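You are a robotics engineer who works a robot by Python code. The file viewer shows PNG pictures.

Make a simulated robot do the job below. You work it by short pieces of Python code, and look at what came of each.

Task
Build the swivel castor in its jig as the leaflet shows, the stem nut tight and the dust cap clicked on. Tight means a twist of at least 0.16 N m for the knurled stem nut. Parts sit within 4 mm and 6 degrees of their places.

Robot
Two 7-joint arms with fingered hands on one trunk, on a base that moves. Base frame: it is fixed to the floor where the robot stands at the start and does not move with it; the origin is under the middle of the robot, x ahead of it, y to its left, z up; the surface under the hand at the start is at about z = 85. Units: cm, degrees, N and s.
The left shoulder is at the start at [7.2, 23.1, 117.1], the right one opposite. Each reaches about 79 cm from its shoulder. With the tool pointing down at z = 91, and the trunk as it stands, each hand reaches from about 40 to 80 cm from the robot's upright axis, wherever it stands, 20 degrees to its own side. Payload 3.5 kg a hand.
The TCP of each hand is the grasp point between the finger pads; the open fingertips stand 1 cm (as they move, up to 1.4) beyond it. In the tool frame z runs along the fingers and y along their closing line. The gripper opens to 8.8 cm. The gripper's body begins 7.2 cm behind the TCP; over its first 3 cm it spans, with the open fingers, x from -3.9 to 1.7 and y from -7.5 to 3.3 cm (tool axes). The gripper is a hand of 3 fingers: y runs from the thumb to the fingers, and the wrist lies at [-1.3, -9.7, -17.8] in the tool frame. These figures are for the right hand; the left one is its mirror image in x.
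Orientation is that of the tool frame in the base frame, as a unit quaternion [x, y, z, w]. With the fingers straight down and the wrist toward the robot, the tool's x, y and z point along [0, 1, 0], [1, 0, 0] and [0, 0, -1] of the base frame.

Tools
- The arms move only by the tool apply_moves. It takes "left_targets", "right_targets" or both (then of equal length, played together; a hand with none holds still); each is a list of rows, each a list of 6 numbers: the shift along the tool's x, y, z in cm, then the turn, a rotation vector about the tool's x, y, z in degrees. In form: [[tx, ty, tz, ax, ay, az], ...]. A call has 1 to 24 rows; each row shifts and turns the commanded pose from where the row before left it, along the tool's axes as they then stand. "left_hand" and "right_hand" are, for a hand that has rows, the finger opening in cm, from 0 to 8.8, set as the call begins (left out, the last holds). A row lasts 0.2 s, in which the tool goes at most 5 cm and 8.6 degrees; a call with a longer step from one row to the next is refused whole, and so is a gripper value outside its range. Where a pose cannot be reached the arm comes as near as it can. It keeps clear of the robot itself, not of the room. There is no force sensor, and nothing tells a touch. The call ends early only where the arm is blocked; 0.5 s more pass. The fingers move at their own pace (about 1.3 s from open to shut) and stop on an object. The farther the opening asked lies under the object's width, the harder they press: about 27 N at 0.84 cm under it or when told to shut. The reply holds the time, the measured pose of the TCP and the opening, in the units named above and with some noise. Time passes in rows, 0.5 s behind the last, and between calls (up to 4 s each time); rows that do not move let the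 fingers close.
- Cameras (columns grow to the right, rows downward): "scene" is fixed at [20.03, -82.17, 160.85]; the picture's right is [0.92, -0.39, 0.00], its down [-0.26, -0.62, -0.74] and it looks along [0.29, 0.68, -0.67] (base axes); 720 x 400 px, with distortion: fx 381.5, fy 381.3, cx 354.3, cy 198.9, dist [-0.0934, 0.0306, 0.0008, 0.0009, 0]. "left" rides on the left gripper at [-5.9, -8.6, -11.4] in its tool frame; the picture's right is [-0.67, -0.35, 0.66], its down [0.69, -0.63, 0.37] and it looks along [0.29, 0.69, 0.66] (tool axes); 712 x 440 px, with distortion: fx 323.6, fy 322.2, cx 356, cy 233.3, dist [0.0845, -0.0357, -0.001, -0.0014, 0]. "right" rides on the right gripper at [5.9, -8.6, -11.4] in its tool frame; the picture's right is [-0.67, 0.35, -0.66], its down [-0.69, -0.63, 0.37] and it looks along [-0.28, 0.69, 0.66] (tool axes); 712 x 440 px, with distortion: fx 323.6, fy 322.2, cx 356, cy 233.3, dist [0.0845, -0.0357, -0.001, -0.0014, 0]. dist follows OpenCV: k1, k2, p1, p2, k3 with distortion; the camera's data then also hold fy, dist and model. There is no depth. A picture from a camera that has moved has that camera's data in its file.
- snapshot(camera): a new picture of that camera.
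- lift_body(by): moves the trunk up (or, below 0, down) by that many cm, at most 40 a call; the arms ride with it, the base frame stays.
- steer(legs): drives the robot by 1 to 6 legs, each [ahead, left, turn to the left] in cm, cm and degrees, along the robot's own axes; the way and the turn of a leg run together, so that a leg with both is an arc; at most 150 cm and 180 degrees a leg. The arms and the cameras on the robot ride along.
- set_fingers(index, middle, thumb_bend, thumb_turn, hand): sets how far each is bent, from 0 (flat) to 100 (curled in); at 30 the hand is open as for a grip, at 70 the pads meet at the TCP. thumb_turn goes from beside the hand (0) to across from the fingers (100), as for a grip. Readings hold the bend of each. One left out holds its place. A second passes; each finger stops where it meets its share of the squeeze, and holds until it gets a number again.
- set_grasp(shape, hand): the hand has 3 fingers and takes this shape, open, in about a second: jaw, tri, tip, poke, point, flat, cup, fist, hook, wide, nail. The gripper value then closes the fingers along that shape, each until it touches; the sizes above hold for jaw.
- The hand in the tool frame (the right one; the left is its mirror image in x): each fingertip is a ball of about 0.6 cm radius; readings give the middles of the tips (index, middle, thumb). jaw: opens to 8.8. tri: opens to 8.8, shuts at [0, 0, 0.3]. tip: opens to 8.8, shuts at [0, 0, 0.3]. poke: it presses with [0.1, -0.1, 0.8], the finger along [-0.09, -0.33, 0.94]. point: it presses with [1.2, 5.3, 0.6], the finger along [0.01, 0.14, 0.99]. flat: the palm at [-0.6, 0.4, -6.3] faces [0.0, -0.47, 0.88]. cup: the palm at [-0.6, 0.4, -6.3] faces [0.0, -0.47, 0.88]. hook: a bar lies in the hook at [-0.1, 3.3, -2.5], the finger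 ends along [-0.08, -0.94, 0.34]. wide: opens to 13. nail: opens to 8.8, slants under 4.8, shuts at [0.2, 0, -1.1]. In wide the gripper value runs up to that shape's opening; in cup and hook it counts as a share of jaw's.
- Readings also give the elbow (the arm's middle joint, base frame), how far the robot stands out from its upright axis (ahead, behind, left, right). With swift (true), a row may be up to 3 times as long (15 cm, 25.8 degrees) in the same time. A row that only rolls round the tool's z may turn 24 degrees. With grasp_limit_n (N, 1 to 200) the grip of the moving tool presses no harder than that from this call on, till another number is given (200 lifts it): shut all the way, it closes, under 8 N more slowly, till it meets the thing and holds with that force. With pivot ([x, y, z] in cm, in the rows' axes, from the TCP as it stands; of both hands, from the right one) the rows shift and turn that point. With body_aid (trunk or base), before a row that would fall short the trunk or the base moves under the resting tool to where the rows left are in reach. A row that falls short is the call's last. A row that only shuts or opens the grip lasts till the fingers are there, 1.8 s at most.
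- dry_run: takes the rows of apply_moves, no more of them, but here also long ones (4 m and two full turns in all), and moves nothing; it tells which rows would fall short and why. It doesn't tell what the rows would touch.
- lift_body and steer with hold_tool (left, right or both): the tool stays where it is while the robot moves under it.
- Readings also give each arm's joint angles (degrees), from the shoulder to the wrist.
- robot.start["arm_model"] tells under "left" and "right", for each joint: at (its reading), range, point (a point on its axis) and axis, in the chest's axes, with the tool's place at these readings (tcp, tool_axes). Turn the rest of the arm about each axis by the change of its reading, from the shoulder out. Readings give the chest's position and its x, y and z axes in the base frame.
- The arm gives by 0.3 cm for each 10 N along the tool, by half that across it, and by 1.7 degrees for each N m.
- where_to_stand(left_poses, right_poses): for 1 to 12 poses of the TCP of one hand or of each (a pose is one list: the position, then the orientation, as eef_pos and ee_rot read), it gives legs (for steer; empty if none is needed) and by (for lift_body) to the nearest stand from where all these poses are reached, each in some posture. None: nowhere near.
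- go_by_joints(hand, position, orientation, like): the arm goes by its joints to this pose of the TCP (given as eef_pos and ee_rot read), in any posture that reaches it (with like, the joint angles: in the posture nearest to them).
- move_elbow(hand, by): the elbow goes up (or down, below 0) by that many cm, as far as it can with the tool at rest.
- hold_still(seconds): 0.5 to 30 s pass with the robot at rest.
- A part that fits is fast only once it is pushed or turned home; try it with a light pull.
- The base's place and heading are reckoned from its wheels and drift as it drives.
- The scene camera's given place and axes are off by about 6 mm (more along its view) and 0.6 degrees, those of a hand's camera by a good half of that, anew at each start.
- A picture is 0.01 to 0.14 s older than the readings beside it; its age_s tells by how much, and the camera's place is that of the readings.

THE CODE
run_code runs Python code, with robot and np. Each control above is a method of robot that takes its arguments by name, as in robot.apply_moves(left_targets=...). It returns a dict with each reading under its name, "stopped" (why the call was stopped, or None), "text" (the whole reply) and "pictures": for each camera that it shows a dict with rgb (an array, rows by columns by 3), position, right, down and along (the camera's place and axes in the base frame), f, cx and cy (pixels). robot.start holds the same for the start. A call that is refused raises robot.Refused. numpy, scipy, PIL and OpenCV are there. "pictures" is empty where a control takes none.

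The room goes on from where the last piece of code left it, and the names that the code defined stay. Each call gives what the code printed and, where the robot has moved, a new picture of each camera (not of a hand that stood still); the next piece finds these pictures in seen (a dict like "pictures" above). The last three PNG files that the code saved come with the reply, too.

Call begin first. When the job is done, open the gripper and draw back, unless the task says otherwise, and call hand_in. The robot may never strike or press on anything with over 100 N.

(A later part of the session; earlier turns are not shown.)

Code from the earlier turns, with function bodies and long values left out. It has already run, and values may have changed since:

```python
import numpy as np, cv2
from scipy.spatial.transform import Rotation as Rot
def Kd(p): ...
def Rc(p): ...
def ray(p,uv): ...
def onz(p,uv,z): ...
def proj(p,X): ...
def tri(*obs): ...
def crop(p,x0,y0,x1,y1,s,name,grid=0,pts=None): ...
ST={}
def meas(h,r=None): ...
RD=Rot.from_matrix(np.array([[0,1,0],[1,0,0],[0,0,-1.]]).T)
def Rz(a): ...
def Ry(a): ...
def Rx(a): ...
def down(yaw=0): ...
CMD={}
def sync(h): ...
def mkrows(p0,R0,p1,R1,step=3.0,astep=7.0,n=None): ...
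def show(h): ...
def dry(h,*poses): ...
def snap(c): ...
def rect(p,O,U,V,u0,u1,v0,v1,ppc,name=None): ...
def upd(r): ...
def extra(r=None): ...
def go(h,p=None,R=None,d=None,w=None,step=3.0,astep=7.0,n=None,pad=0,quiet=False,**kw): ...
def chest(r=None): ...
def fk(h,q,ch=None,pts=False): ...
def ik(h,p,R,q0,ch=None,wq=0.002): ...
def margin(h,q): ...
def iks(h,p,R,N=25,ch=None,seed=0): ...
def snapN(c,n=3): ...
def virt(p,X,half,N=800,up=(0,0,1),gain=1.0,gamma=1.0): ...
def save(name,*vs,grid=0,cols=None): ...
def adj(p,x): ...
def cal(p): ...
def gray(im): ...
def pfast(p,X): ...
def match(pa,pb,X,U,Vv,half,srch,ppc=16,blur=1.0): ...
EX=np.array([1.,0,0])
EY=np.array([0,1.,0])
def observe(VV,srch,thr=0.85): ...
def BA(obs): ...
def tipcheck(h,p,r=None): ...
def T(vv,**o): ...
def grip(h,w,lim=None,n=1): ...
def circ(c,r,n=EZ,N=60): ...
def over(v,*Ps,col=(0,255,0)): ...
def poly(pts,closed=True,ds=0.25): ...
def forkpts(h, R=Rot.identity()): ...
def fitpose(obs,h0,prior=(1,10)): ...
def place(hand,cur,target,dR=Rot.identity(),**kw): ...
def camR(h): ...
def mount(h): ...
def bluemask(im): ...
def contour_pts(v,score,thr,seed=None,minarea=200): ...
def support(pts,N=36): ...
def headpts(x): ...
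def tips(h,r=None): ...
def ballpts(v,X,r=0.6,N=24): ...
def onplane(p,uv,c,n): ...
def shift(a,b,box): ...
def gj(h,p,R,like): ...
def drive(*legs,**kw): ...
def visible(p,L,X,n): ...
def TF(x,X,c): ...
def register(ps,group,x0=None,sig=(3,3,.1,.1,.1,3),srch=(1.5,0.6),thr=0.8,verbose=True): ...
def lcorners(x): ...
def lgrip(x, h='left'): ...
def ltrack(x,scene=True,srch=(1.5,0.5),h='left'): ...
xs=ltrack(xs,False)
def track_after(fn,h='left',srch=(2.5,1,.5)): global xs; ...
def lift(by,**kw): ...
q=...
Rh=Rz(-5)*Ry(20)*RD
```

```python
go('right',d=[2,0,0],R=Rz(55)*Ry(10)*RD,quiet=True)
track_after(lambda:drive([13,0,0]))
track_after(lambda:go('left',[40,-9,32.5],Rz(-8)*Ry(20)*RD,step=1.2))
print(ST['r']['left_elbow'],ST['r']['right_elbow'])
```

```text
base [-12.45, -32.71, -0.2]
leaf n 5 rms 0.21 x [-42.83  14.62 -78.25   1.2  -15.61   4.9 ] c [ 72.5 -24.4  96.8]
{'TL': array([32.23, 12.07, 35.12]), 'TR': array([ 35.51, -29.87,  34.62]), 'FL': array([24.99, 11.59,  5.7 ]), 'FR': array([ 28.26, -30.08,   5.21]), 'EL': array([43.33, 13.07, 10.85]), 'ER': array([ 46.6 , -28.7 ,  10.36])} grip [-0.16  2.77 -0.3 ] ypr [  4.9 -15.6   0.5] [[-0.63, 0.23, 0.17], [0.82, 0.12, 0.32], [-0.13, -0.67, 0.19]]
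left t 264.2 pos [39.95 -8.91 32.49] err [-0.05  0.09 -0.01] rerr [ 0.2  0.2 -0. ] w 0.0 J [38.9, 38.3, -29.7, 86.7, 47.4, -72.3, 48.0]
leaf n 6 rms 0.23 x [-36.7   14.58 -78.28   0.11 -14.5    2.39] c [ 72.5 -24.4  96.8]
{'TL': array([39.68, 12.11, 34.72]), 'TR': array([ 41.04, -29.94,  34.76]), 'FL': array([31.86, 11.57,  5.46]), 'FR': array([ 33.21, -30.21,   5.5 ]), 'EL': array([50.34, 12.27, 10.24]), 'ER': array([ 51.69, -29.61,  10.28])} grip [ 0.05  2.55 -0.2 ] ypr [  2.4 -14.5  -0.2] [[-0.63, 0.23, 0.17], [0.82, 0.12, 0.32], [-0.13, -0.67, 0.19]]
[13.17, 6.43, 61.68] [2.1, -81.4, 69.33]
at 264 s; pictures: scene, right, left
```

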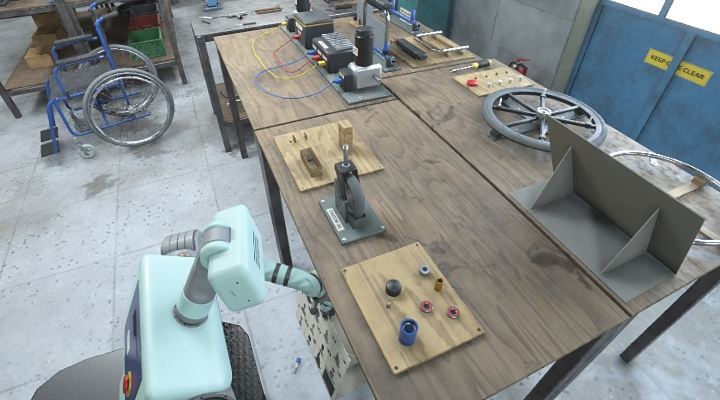

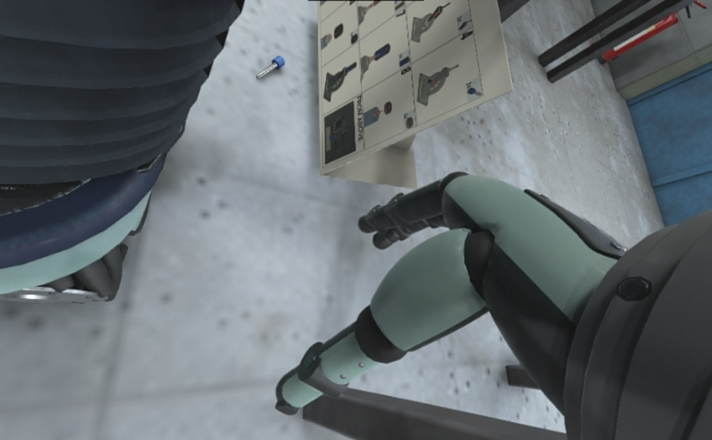

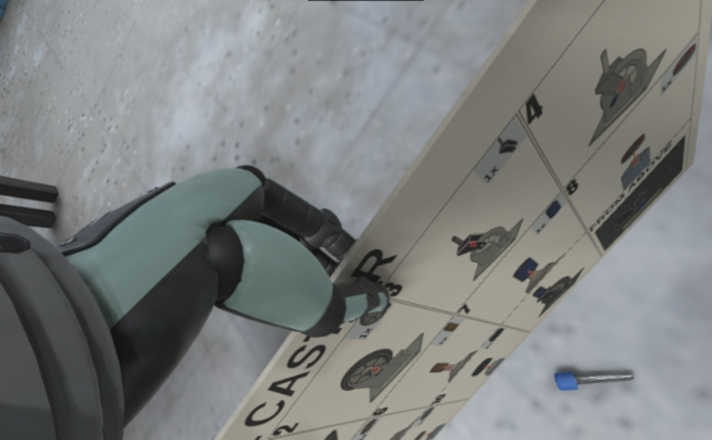

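```python
def pinfind(p,guess,z=0.88,half=12):
    im=rect(p,[guess[0],guess[1],z],-EY,-EX,-half,half,-half,half,20)
    m=(bluemask(im)>0.35)&(im.sum(-1)>60)
    n,lab,st,ce=cv2.connectedComponentsWithStats(m.astype(np.uint8))
    if n<2: return None,im
    ok=[i for i in range(1,n) if 300<st[i,4]<4000]
    if not ok: return None,im
    i=max(ok,key=lambda i:st[i,4]);u,v=ce[i]
    return np.array([guess[0]+half-v/20,guess[1]+half-u/20,z]),im
track_after(lambda:go('left',[40.5,-9,26.5],step=0.7))
track_after(lambda:go('left',[32,-9,26.5],step=0.6))
A=cal(snapN('left',2));B=cal(snapN('right',2))
pa,ia=pinfind(A,[23,-9]);pb,ib=pinfind(B,[23,-9]);print(pa,pb)
save('a.png',ia,ib)
```

```text
left t 266.3 pos [40.61 -8.97 26.95] err [0.11 0.03 0.45] rerr [ 0.1  0.1 -0. ] w 0.0 J [42.4, 32.9, -32.5, 70.1, 42.8, -59.1, 40.2]
leaf n 6 rms 0.22 x [-36.06  14.64 -83.88  -0.24 -14.49   1.29] c [ 72.5 -24.4  96.8]
{'TL': array([40.76, 12.15, 29.05]), 'TR': array([ 41.28, -29.92,  29.24]), 'FL': array([32.92, 11.65, -0.21]), 'FR': array([ 33.44, -30.14,  -0.02]), 'EL': array([51.41, 12.01,  4.56]), 'ER': array([ 51.94, -29.89,   4.76])} grip [-0.04  2.5  -0.19] ypr [  1.4 -14.5  -0.4] [[-0.63, 0.23, 0.17], [0.82, 0.12, 0.32], [-0.13, -0.67, 0.19]]
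left t 269.6 pos [32.47 -9.1  27.49] err [ 0.47 -0.1   0.99] rerr [ 0.  -1.4  0.2] w 0.18 J [27.9, 35.6, -31.2, 88.0, 33.9, -61.2, 48.1]
no matches
{'TL': array([32.5 , 12.02, 29.56]), 'TR': array([ 33.14, -30.04,  29.82]), 'FL': array([25.43, 11.47,  0.11]), 'FR': array([ 26.07, -30.33,   0.37]), 'EL': array([43.79, 11.88,  5.36]), 'ER': array([ 44.43, -30.01,   5.63])} grip [-0.04  2.5  -0.19] ypr [  1.5 -16.   -0.5] [[-0.47, 0.07, 0.08], [0.91, -0.03, 0.22], [-0.22, -1.03, 0.22]]
[26.731 -6.559  0.88 ] [26.696 -6.474  0.88 ]
at 270 s; pictures: scene, left, a.png
```

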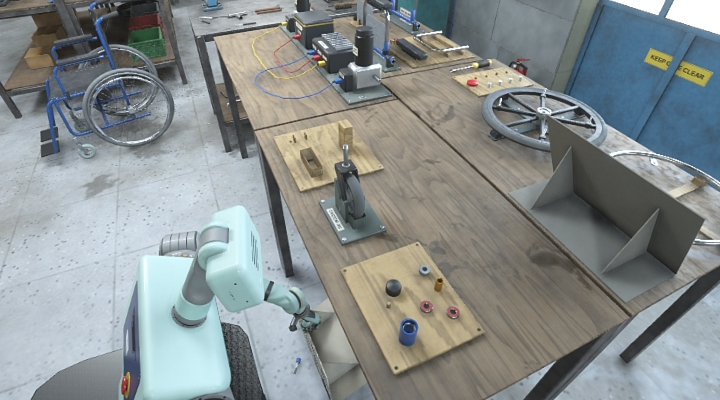

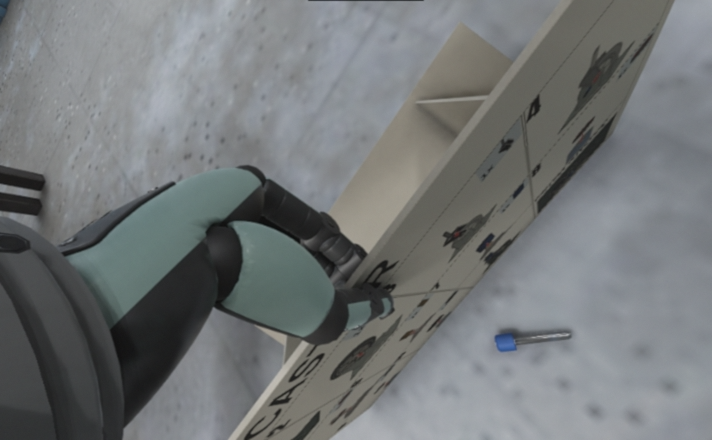

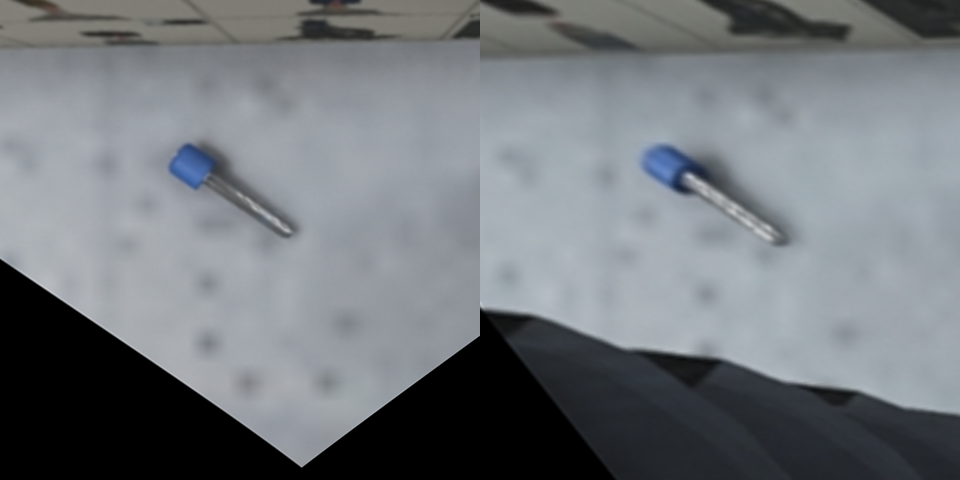

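```python
xs0=xs.copy()
go('left',[33,-9,27.7],step=0.4)
go('left',[39,-9,27.9],step=0.5,pad=3)
p_=meas('left')[0]
xs=np.r_[p_+np.array([-36.7,14.58,-78.28])-np.array([39.95,-8.91,32.49]),0,-15,2]
xs=ltrack(xs,False,(3,1.5,.5));print(lcorners(xs),lgrip(xs),ST['r']['left_fingertips'])
```

```text
left t 270.8 pos [33.06 -8.82 27.86] err [0.06 0.18 0.16] rerr [0.1 0.1 0.2] w 0.0 J [29.0, 36.1, -30.9, 88.2, 36.8, -63.8, 48.0]
left t 274.3 pos [39.14 -8.95 28.03] err [0.14 0.05 0.13] rerr [0.1 0.1 0.2] w 0.0 J [38.8, 34.7, -31.6, 77.5, 42.2, -62.8, 43.6]
leaf n 8 rms 0.16 x [-37.8   15.1  -82.86   3.6  -14.73   5.46] c [ 72.5 -24.4  96.8]
{'TL': array([37.22, 11.93, 31.31]), 'TR': array([ 41.13, -29.91,  29.11]), 'FL': array([29.49, 12.48,  2.02]), 'FR': array([ 33.37, -29.09,  -0.16]), 'EL': array([47.89, 14.04,  6.92]), 'ER': array([ 51.78, -27.62,   4.73])} [-0.05  2.38 -0.53] [[-0.49, 0.3, 0.16], [0.94, 0.02, 0.19], [-0.29, -0.75, 0.15]]
at 274 s; pictures: scene, left
```

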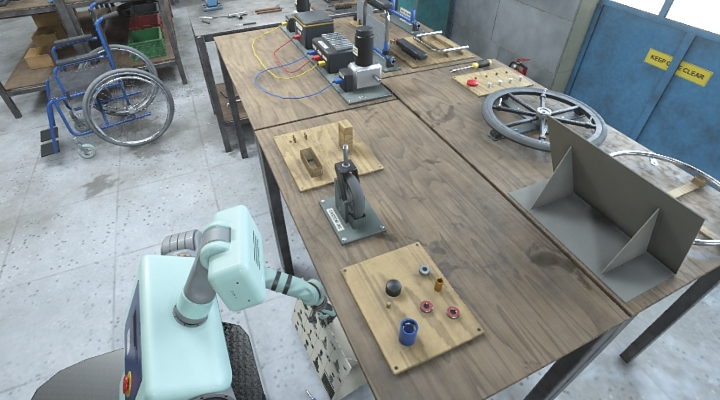

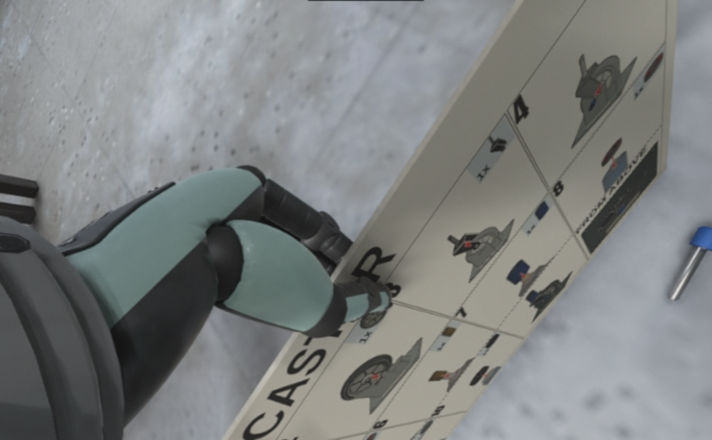

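```python
track_after(lambda:go('left',d=[0,0,3],step=0.7,pad=3))
A=cal(snapN('left',2));B=cal(snapN('right',2))
pa,ia=pinfind(A,[21,-21]);pb,ib=pinfind(B,[21,-21]);print(pa,pb)
save('a.png',ia,ib,grid=40)
```

```text
left t 276.0 pos [39.   -8.94 30.95] err [0.   0.06 0.05] rerr [0.1 0.1 0.2] w 0.0 J [37.3, 37.1, -29.8, 85.3, 44.9, -69.5, 46.9]
leaf n 7 rms 0.19 x [-37.65  15.12 -79.74   3.08 -15.36   5.37] c [ 72.5 -24.4  96.8]
{'TL': array([37.24, 12.08, 34.28]), 'TR': array([ 41.04, -29.78,  32.47]), 'FL': array([29.84, 12.42,  4.91]), 'FR': array([ 33.62, -29.17,   3.1 ]), 'EL': array([48.18, 13.97, 10.  ]), 'ER': array([ 51.97, -27.72,   8.19])} grip [-0.16  2.65 -0.46] ypr [  5.1 -15.5   2.4] [[-0.49, 0.3, 0.16], [0.94, 0.02, 0.19], [-0.29, -0.75, 0.15]]
[ 27.181 -25.352   0.88 ] [ 27.179 -24.991   0.88 ]
at 276 s; pictures: scene, left, a.png
```

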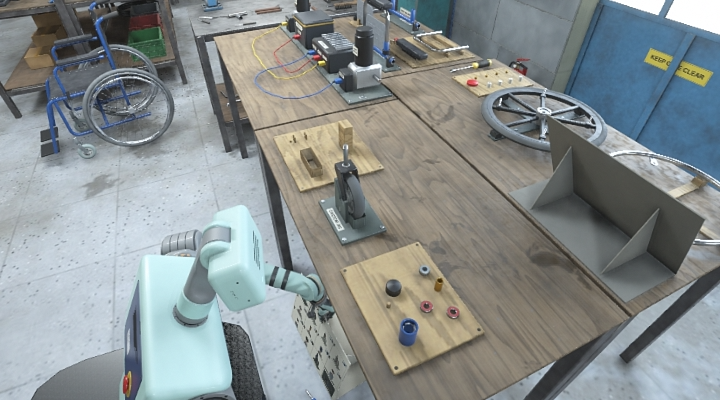

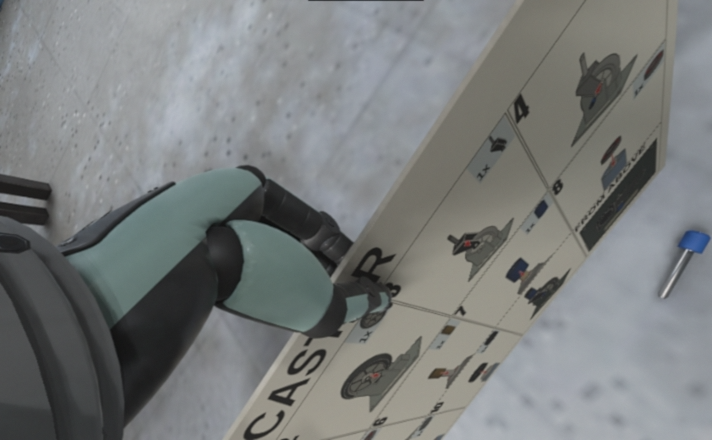

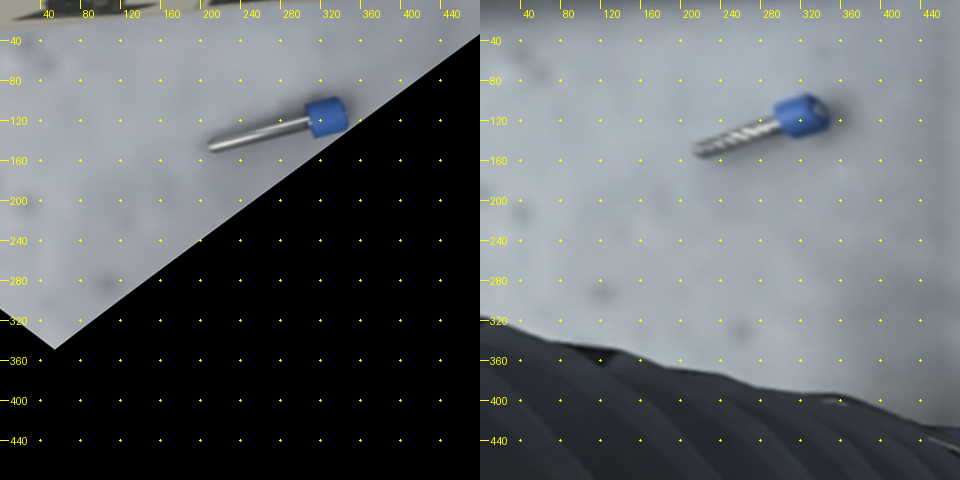

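```python
for sg in(-1,1):
    q=np.array(ST['r']['left_joint angles'])
    for yaw in range(0,200,15):
        q,e=ik('left',np.array([38,-10,31.]),Rz(sg*yaw)*Ry(20)*RD,q,wq=0.004)
        if yaw%30==0: print(sg*yaw,np.round(q),round(e,2))
for yaw in(-90,-135,-180):
    poses=[([38,-10,31],Rz(a)*Ry(20)*RD) for a in np.arange(-15,yaw-1,-15)]
    dry('left',*poses)
```

```text
0 [ 35.  34. -28.  87.  40. -73.  56.] 0.0
-30 [ 40.  40. -36.  85.  53. -64.  25.] 0.0
-60 [ 45.  44. -42.  82.  67. -62. -10.] 0.0
-90 [ 49.  44. -46.  78.  80. -67. -42.] 0.0
-120 [ 53.  43. -49.  75.  88. -75. -68.] 0.0
-150 [ 56.  42. -53.  73.  90. -84. -91.] 0.0
-180 [  59.   42.  -58.   74.   89.  -91. -112.] 0.0
0 [ 35.  34. -28.  87.  40. -73.  56.] 0.0
30 [ 33.  24. -19.  87.  31. -85.  84.] 0.0
60 [ 32.  14.  -9.  86.  24. -97. 109.] 0.0
90 [  34.    3.    2.   83.   17. -106.  133.] 0.0
120 [  39.   -5.   14.   79.   13. -112.  156.] 0.0
150 [  49.  -18.   40.   76.   -3. -109.  169.] 0.0
180 [ 96. -20. 126.  74. -60. -71. 158.] 0.02
every row is in reach
left fingertips at the last pose, as now bent (base frame): [[37.5, -10.3, 30.8], [38.9, -10.0, 30.9], [37.7, -9.3, 31.1]]
every row is in reach
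left fingertips at the last pose, as now bent (base frame): [[37.5, -9.8, 30.8], [38.7, -10.6, 30.9], [38.3, -9.3, 31.1]]
every row is in reach
left fingertips at the last pose, as now bent (base frame): [[37.8, -9.6, 30.8], [38.0, -11.0, 30.9], [38.7, -9.8, 31.1]]
at 276 s; pictures: scene
```

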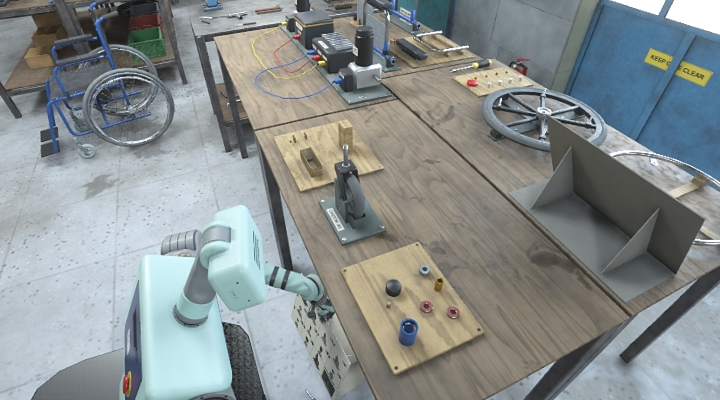

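```python
def turn():
    go('left',[41,-11,32.5],step=0.8,quiet=True)
    for a in(-60,-120,-186): go('left',R=Rz(a)*Ry(20)*RD,astep=3.5,quiet=True)
    go('left',[42.5,-21,32.5],step=0.8,pad=4)
track_after(turn,srch=(3,1.5,.5))
```

```text
left t 292.5 pos [ 42.56 -21.    32.63] err [0.06 0.   0.13] rerr [ 0.  -0.1  0.2] w 0.0 J [69.2, 25.7, -58.7, 60.3, 89.0, -97.7, -110.9]
leaf n 5 rms 0.12 x [ -26.13    4.47  -78.15  -24.21   -2.03 -171.86] c [ 72.5 -24.4  96.8]
{'TL': array([ 44.61, -41.84,  35.21]), 'TR': array([40.19,  0.  , 34.79]), 'FL': array([ 51.61, -41.13,   5.74]), 'FR': array([47.22,  0.44,  5.32]), 'EL': array([ 33.36, -43.11,  11.03]), 'ER': array([28.96, -1.44, 10.61])} grip [ 0.11  2.61 -0.42] ypr [-173.6  -16.1    0.4] [[-0.49, 0.07, 0.22], [0.83, -0.16, 0.2], [-0.16, -0.78, 0.3]]
at 293 s; pictures: scene, left
```

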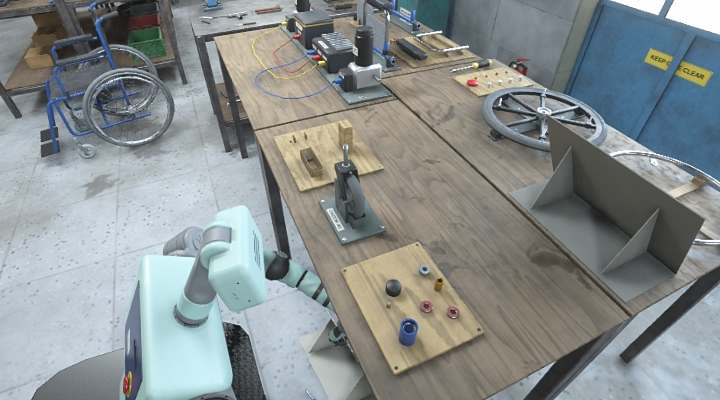

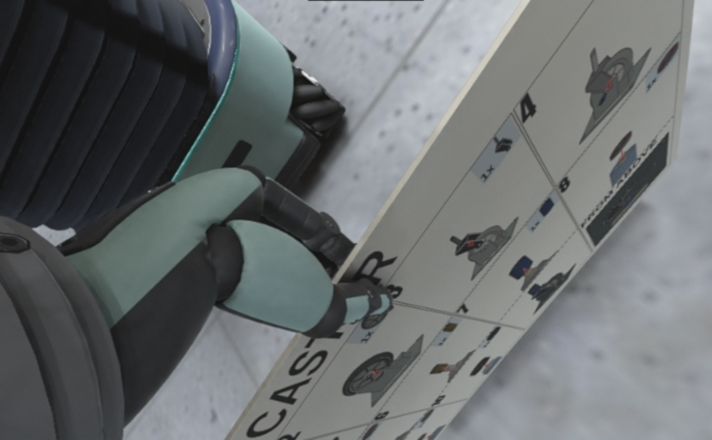

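```python
def path(h,poses,w=None,pad=0,quiet=False,**kw):
    p0,R0=CMD[h];rows=[]
    for p1,R1 in poses:
        p1=np.array(p1,float);rows+=mkrows(p0,R0,p1,R1,n=1);p0,R0=p1,R1
    rows+=[[0.]*6]*pad
    for i in range(0,len(rows),24):
        a={h+'_targets':rows[i:i+24]}
        if w is not None and i==0: a[h+'_hand']=float(w)
        a.update(kw);upd(robot.apply_moves(**a));extra()
        if ST['bad']: CMD[h]=(p0,R0);show(h);sync(h);raise RuntimeError('short')
    CMD[h]=(p0,R0)
    if not quiet: show(h)
def arc(h,c,axis,ang,n,turn=1.0,**kw):
    p,R=CMD[h];axis=np.array(axis,float)/np.linalg.norm(axis)
    path(h,[(c+Rot.from_rotvec(axis*ang*t,degrees=True).apply(p-c),Rot.from_rotvec(axis*ang*t*turn,degrees=True)*R) for t in np.arange(1,n+1)/n],**kw)
track_after(lambda:go('left',d=[0,0,-5.55],step=0.5))
C=lcorners(xs);fc=(C['FL']+C['FR'])/2;ax=C['FL']-C['FR'];ax[2]=0
pit=Rot.from_rotvec(xs[3:],degrees=True).as_euler('ZYX',degrees=True)[1]
track_after(lambda:arc('left',fc,ax,-pit*0.5,8))
C=lcorners(xs);fc=(C['FL']+C['FR'])/2;pit=Rot.from_rotvec(xs[3:],degrees=True).as_euler('ZYX',degrees=True)[1]
track_after(lambda:arc('left',fc,ax,-pit,8,turn=0.3))
B=cal(snapN('right',2));save('a.png',virt(B,[30,-21,3],25,800,gamma=.8))
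```

```text
left t 295.4 pos [ 42.49 -20.9   26.97] err [-0.01  0.1   0.02] rerr [ 0.  -0.1  0.2] w 0.0 J [70.0, 16.2, -58.6, 38.5, 83.1, -85.7, -126.0]
leaf n 5 rms 0.14 x [ -26.08    4.65  -83.61  -23.74   -1.08 -171.67] c [ 72.5 -24.4  96.8]
{'TL': array([ 44.65, -41.85,  29.49]), 'TR': array([40.1 , -0.03, 29.53]), 'FL': array([ 51.78, -40.78,   0.06]), 'FR': array([47.26,  0.78,  0.11]), 'EL': array([ 33.51, -42.87,   5.24]), 'ER': array([28.98, -1.22,  5.29])} grip [ 0.01  2.76 -0.5 ] ypr [-173.2  -15.7   -0.2] [[-0.49, 0.07, 0.22], [0.83, -0.16, 0.2], [-0.16, -0.78, 0.3]]
left t 297.4 pos [ 38.89 -21.37  25.94] err [-0.02  0.02  0.21] rerr [-0.  -0.   0.2] w 0.0 J [63.2, 22.9, -65.6, 58.5, 72.4, -79.7, -111.6]
leaf n 5 rms 0.15 x [ -28.      4.37  -84.2   -13.06   -0.66 -173.24] c [ 72.5 -24.4  96.8]
{'TL': array([ 40.57, -42.29,  28.29]), 'TR': array([36.36, -0.42, 28.25]), 'FL': array([ 51.28, -40.97,  -0.02]), 'FR': array([47.1 ,  0.63, -0.05]), 'EL': array([ 32.5 , -42.95,   2.84]), 'ER': array([28.31, -1.26,  2.81])} grip [ 0.09  2.59 -0.44] ypr [-173.7   -8.6   -0. ] [[-0.49, 0.07, 0.22], [0.83, -0.16, 0.2], [-0.16, -0.78, 0.3]]
left t 299.4 pos [ 34.95 -21.85  24.15] err [-0.24 -0.05  0.27] rerr [-0.1  0.2  0.2] w 0.0 J [58.7, 23.4, -68.4, 63.5, 64.7, -76.3, -105.9]
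leaf n 2 rms 0.0 x [ -30.99    3.99  -85.53  -10.7     0.21 -173.14] c [ 72.5 -24.4  96.8]
{'TL': array([ 37.25, -42.87,  26.59]), 'TR': array([32.88, -1.03, 26.93]), 'FL': array([ 48.7 , -41.18,  -1.41]), 'FR': array([44.36,  0.4 , -1.07]), 'EL': array([ 29.86, -43.27,   0.93]), 'ER': array([25.51, -1.59,  1.28])} grip [-0.06  2.63 -1.1 ] ypr [-173.4   -7.    -0.5] [[-0.49, 0.07, 0.22], [0.83, -0.16, 0.2], [-0.16, -0.78, 0.3]]
at 299 s; pictures: scene, left, a.png
```

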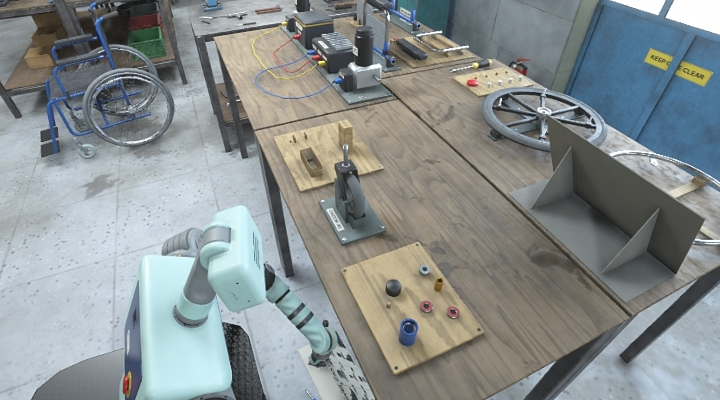

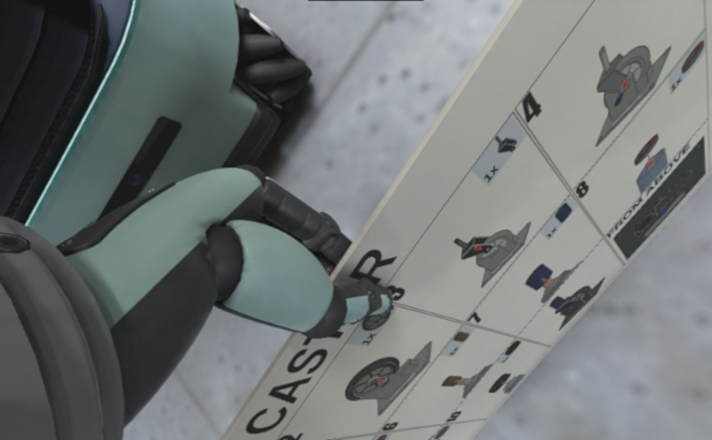

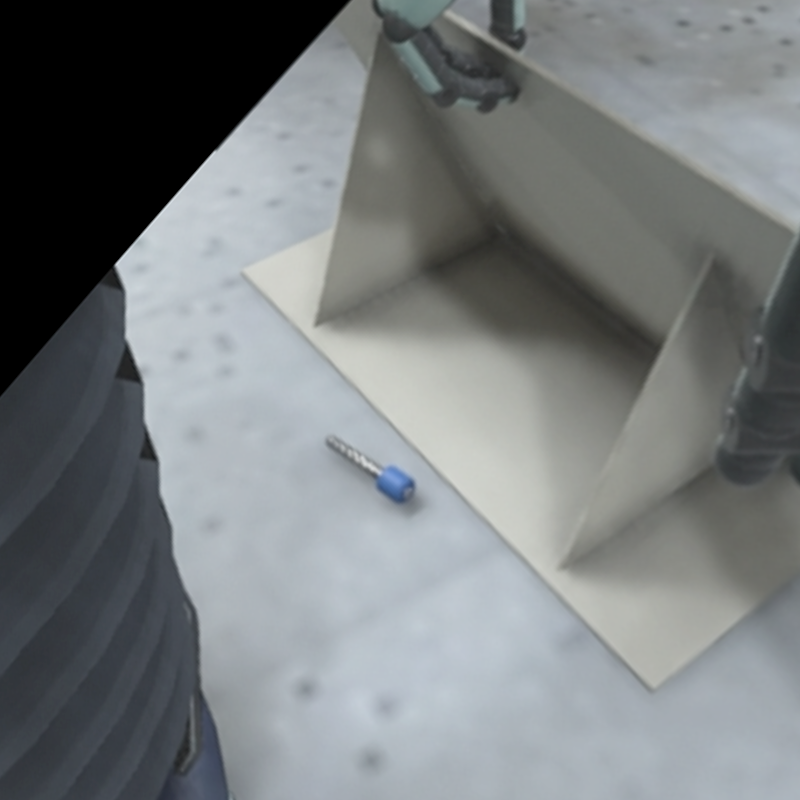

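```python
go('left',d=[0.1,0,0.2],quiet=True)
grip('left',6.5)
go('left',d=[-3,-0.3,7],step=1.0,quiet=True)
go('left',[28,-12,40],Rz(-150)*Ry(20)*RD,quiet=True)
go('left',[26,-5,42],Rz(-75)*Ry(20)*RD,quiet=True)
go('left',[24,-5,42],Rz(-10)*Ry(15)*RD)
B=cal(snapN('right',2));save('a.png',rect(B,[30,-21,0.3],-EY,-EX,-25,25,-15,15,20),grid=50)
print(pinfind(B,[26,-24])[0])
```

```text
left t 301.6 pos [ 35.3  -21.79  24.19] err [0.01 0.01 0.11] rerr [-0.1  0.2  0.3] w 6.59 J [58.9, 23.5, -68.3, 63.5, 65.0, -76.5, -106.0]
[[-0.52, 3.83, 0.26], [0.91, 3.93, 0.3], [0.0, -3.95, 0.3]] [41.0, 40.0, 39.0, 99.0]
left t 311.3 pos [23.87 -5.05 42.  ] err [-0.13 -0.05  0.  ] rerr [-0.3  0.   0.1] w 6.6 J [2.5, 52.0, -16.6, 130.0, 40.5, -74.0, 55.8]
[ 27.177 -24.988   0.88 ]
at 311 s; pictures: scene, left, a.png
```

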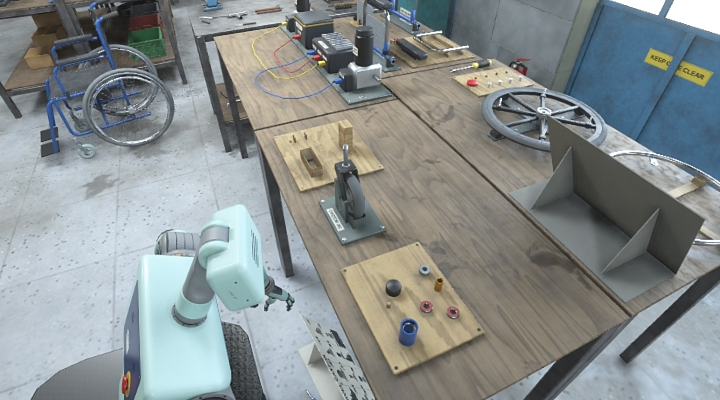

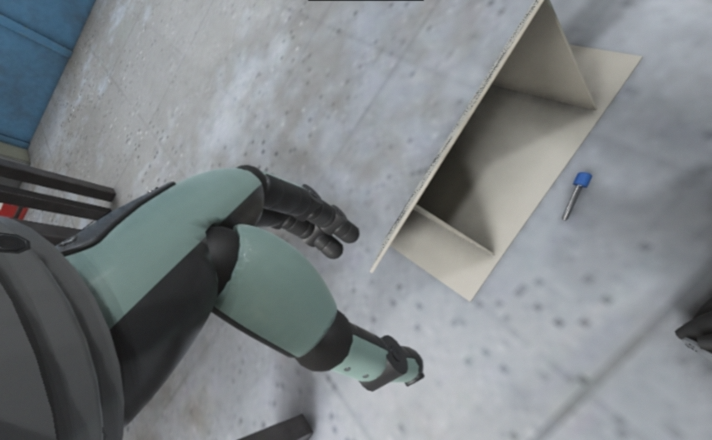

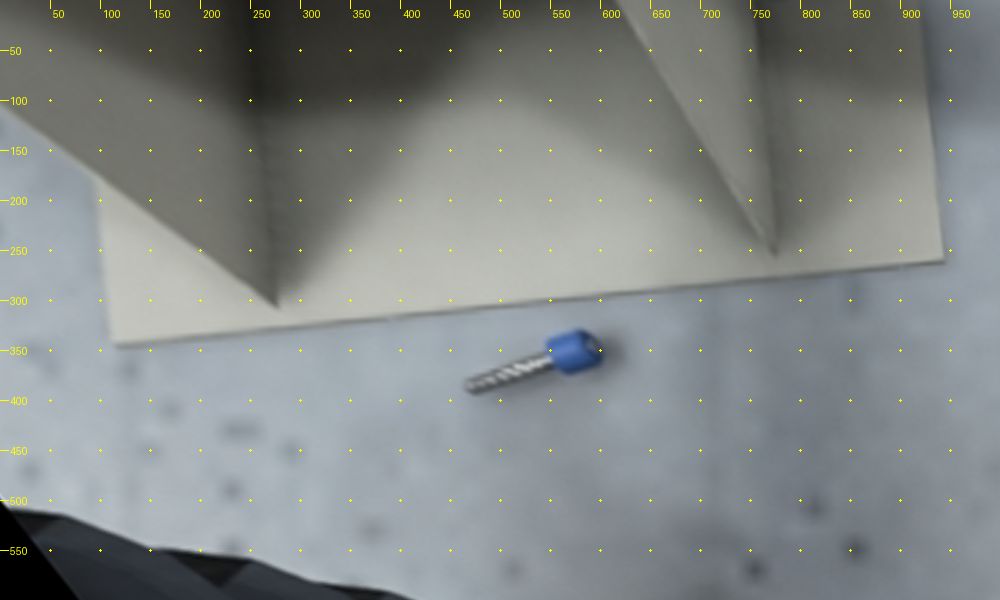

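```python
drive([-32,0,0])
lift(34)
bx,by,_=ST['r']['robot x, y, heading']
gj('right',[bx+42,by-30,113],down(10),[60,90,-65,115,90,-60,60])
gj('left',[bx+46,by+26,118],down(0),[90,80,-75,120,90,-80,90])
drive([40,0,0])
A=cal(snapN('left',3));B=cal(snapN('right',3))
xj,cj=register([A,B],('rt','j','lt'))
```

```text
base [-44.4, -32.53, 0.1]
chest [-46.23, -32.76, 126.8] [-34.3, 11.1]
like [ 65.  97. -61. 129.  90. -64.  66.] 0.0
right t 320.8 pos [ -2.39 -62.49 113.09] err [-0.02  0.04  0.09] rerr [0.  0.  0.1] w 8.78 J [65.3, 97.2, -59.7, 129.5, 90.9, -65.2, 66.4]
like [ 89.  86. -75. 122.  96. -80.  85.] 0.0
left t 323.7 pos [  1.55  -6.51 117.87] err [-0.08  0.02 -0.13] rerr [-0.1  0.1  0. ] w 6.6 J [86.6, 86.3, -72.4, 122.6, 96.0, -80.2, 85.1]
base [-3.77, -32.95, -0.2]
('rt', 'j', 'lt') n 14 rms 0.41 x [ 0.14  0.14 -0.04  0.15 -0.02 -0.23] c [ 49.  -12.5  86.1]
at 327 s; pictures: scene, right, left
```

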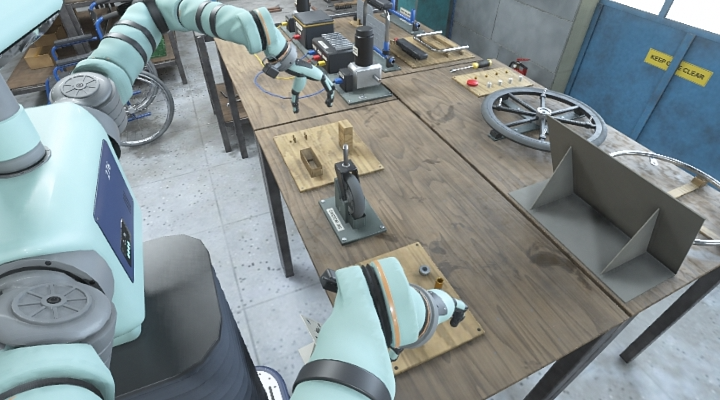

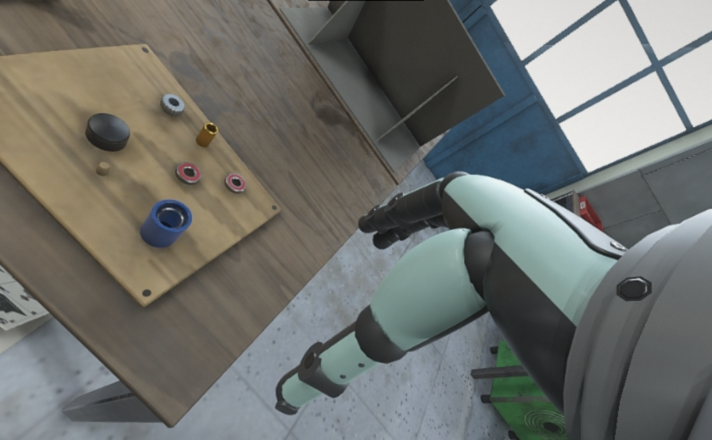

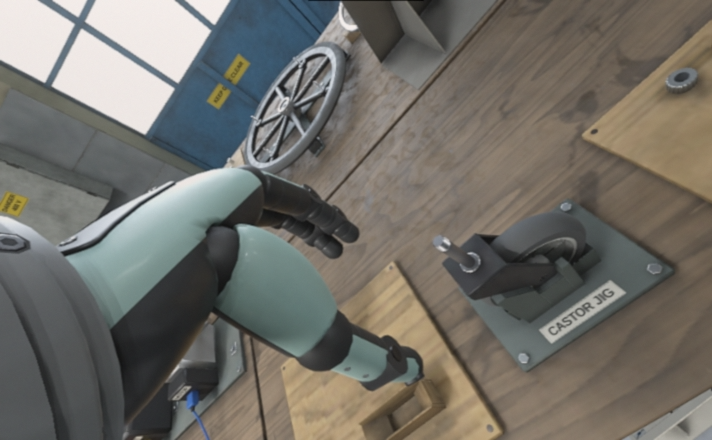

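```python
Rv=Rz(60)*Ry(-25)*RD
dry('right',([55,-28,110],Rv))
go('right',[55,-28,110],Rv,pad=1)
go('left',[48,-5,110],down(0),w=4,pad=1)
A=cal(snapN('left',4));B=cal(snapN('right',4))
C0=[49.1,-9.2,104]
vv=dict(a=virt(A,C0,4,720),b=virt(B,C0,4,720));save('a.png',*vv.values(),grid=50)
```

```text
every row is in reach
right fingertips at the last pose, as now bent (base frame): [[56.7, -24.0, 112.0], [58.0, -24.6, 111.9], [52.6, -32.0, 107.9]]
right t 330.8 pos [ 54.87 -28.25 109.98] err [-0.13 -0.25 -0.02] rerr [ 0.1 -0.1 -0.1] w 8.78 J [71.3, 32.7, -59.4, 75.8, 95.3, -37.5, -3.3]
left t 333.1 pos [ 48.05  -5.27 110.09] err [ 0.05 -0.27  0.09] rerr [0.  0.2 0. ] w 3.96 J [76.7, 77.6, -74.6, 110.1, 82.6, -69.6, 78.9]
at 333 s; pictures: scene, right, left, a.png
```

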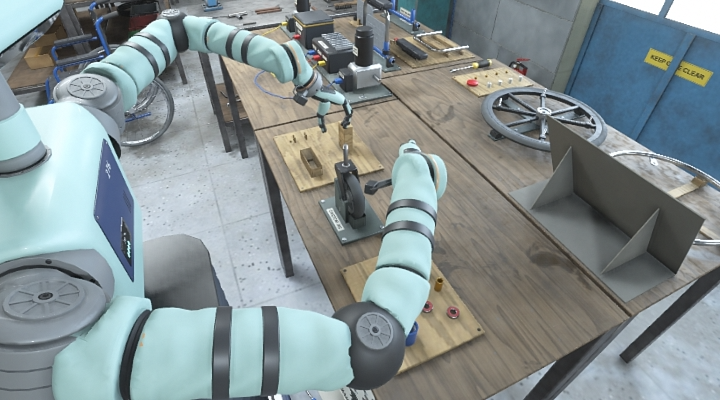

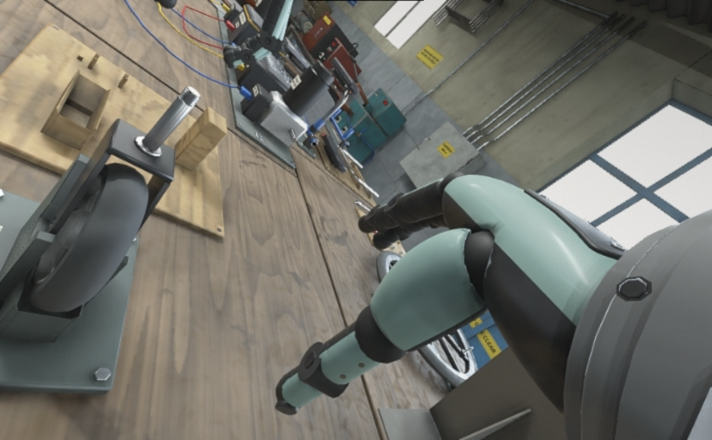

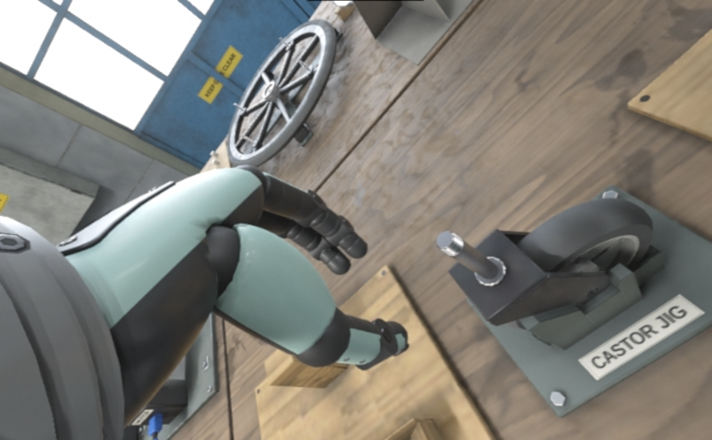

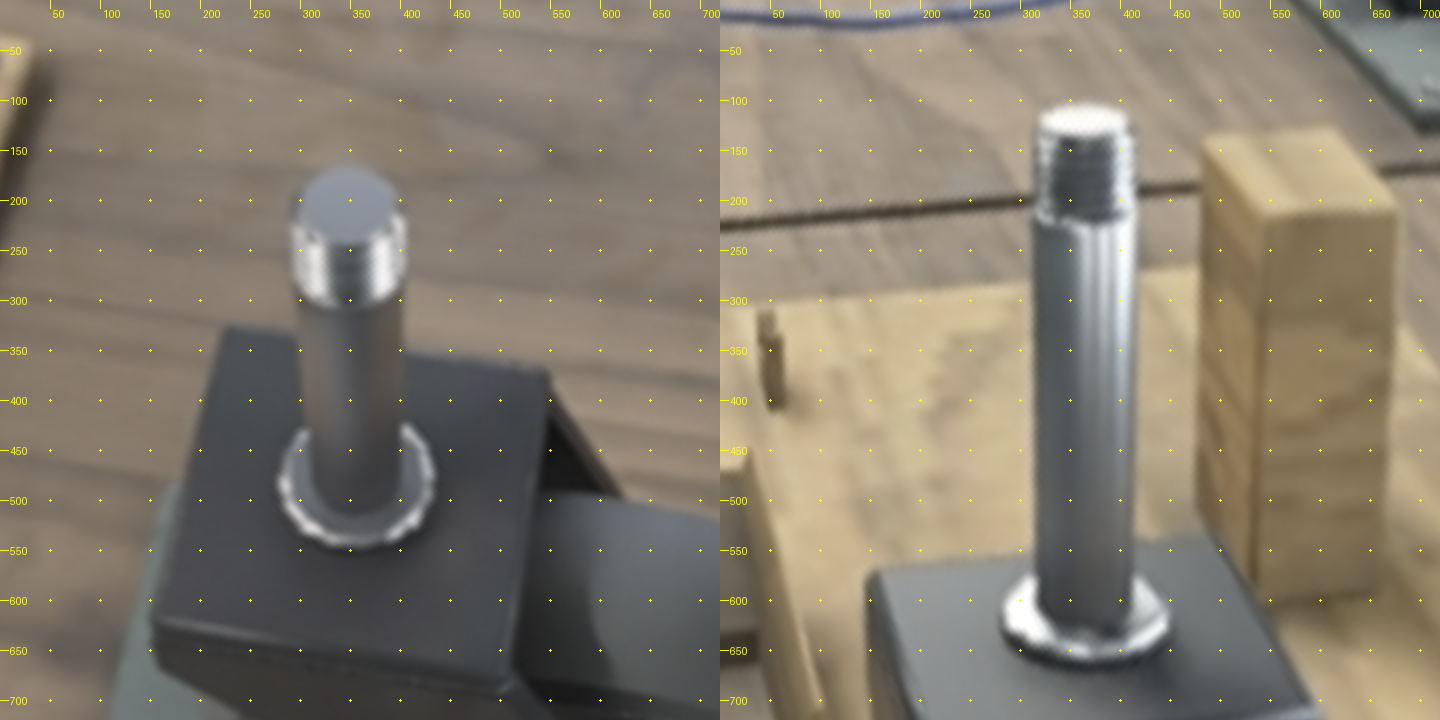

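```python
st,e=T(vv,a=(348,203),b=(1085,120));print(st,e,T(vv,a=(356,477),b=(1086,610)))
CMD['left']=(CMD['left'][0]+np.array([0.03,-0.22,0.05]),CMD['left'][1])
go('left',[st[0],st[1]-0.13,st[2]+3],quiet=True)
go('left',[st[0],st[1]-0.13,st[2]-1.7],step=0.8,pad=1)
G0=snapN('left',2)
grip('left',0,12)
G1=snapN('left',2)
go('left',d=[0,0,3],step=0.5,pad=1);print(ST['r']['left_fingertips'])
G2=snapN('left',2);B1=cal(snapN('right',2))
upd(robot.hold_still(seconds=10));print(ST['r']['left_fingertips'])
G3=snapN('left',2);B2=cal(snapN('right',2))
save('a.png',*[crop(g,280,200,520,440,3,None) for g in(G0,G1,G2,G3)],cols=2)
save('b.png',virt(B1,[49.1,-10,103],9,720,gamma=.7),virt(B2,[49.1,-10,103],9,720,gamma=.7),grid=50)
```

```text
[ 49.22  -9.06 106.79] [3.5, 3.2] (array([ 49.21,  -9.13, 100.76]), [1.8, 2.0])
left t 335.5 pos [ 49.08  -9.06 105.09] err [-0.14  0.13  0.  ] rerr [-0.2 -0.1 -0.1] w 3.96 J [73.3, 68.4, -76.1, 107.3, 73.5, -70.0, 86.5]
left t 337.4 pos [ 49.07  -9.07 105.1 ] err [-0.15  0.12  0.01] rerr [-0.2 -0.2 -0.1] w 0.56 J [73.3, 68.4, -76.1, 107.3, 73.5, -70.0, 86.5]
[[-0.47, 0.9, 0.23], [0.96, 0.71, 0.18], [-0.07, -0.74, 0.19]] [67.0, 69.0, 67.0, 100.0]
left t 339.0 pos [ 49.13  -9.16 107.96] err [-0.09  0.03 -0.13] rerr [-0.2 -0.2 -0.1] w 0.38 J [76.3, 70.0, -75.0, 108.1, 78.4, -72.6, 85.4]
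[[-0.66, 0.91, 0.33], [0.93, 0.55, 0.25], [-0.12, -0.68, 0.21]]
[[-0.49, 0.8, 0.33], [0.93, 0.55, 0.25], [-0.07, -0.69, 0.24]]
at 349 s; pictures: scene, left, a.png, b.png
```

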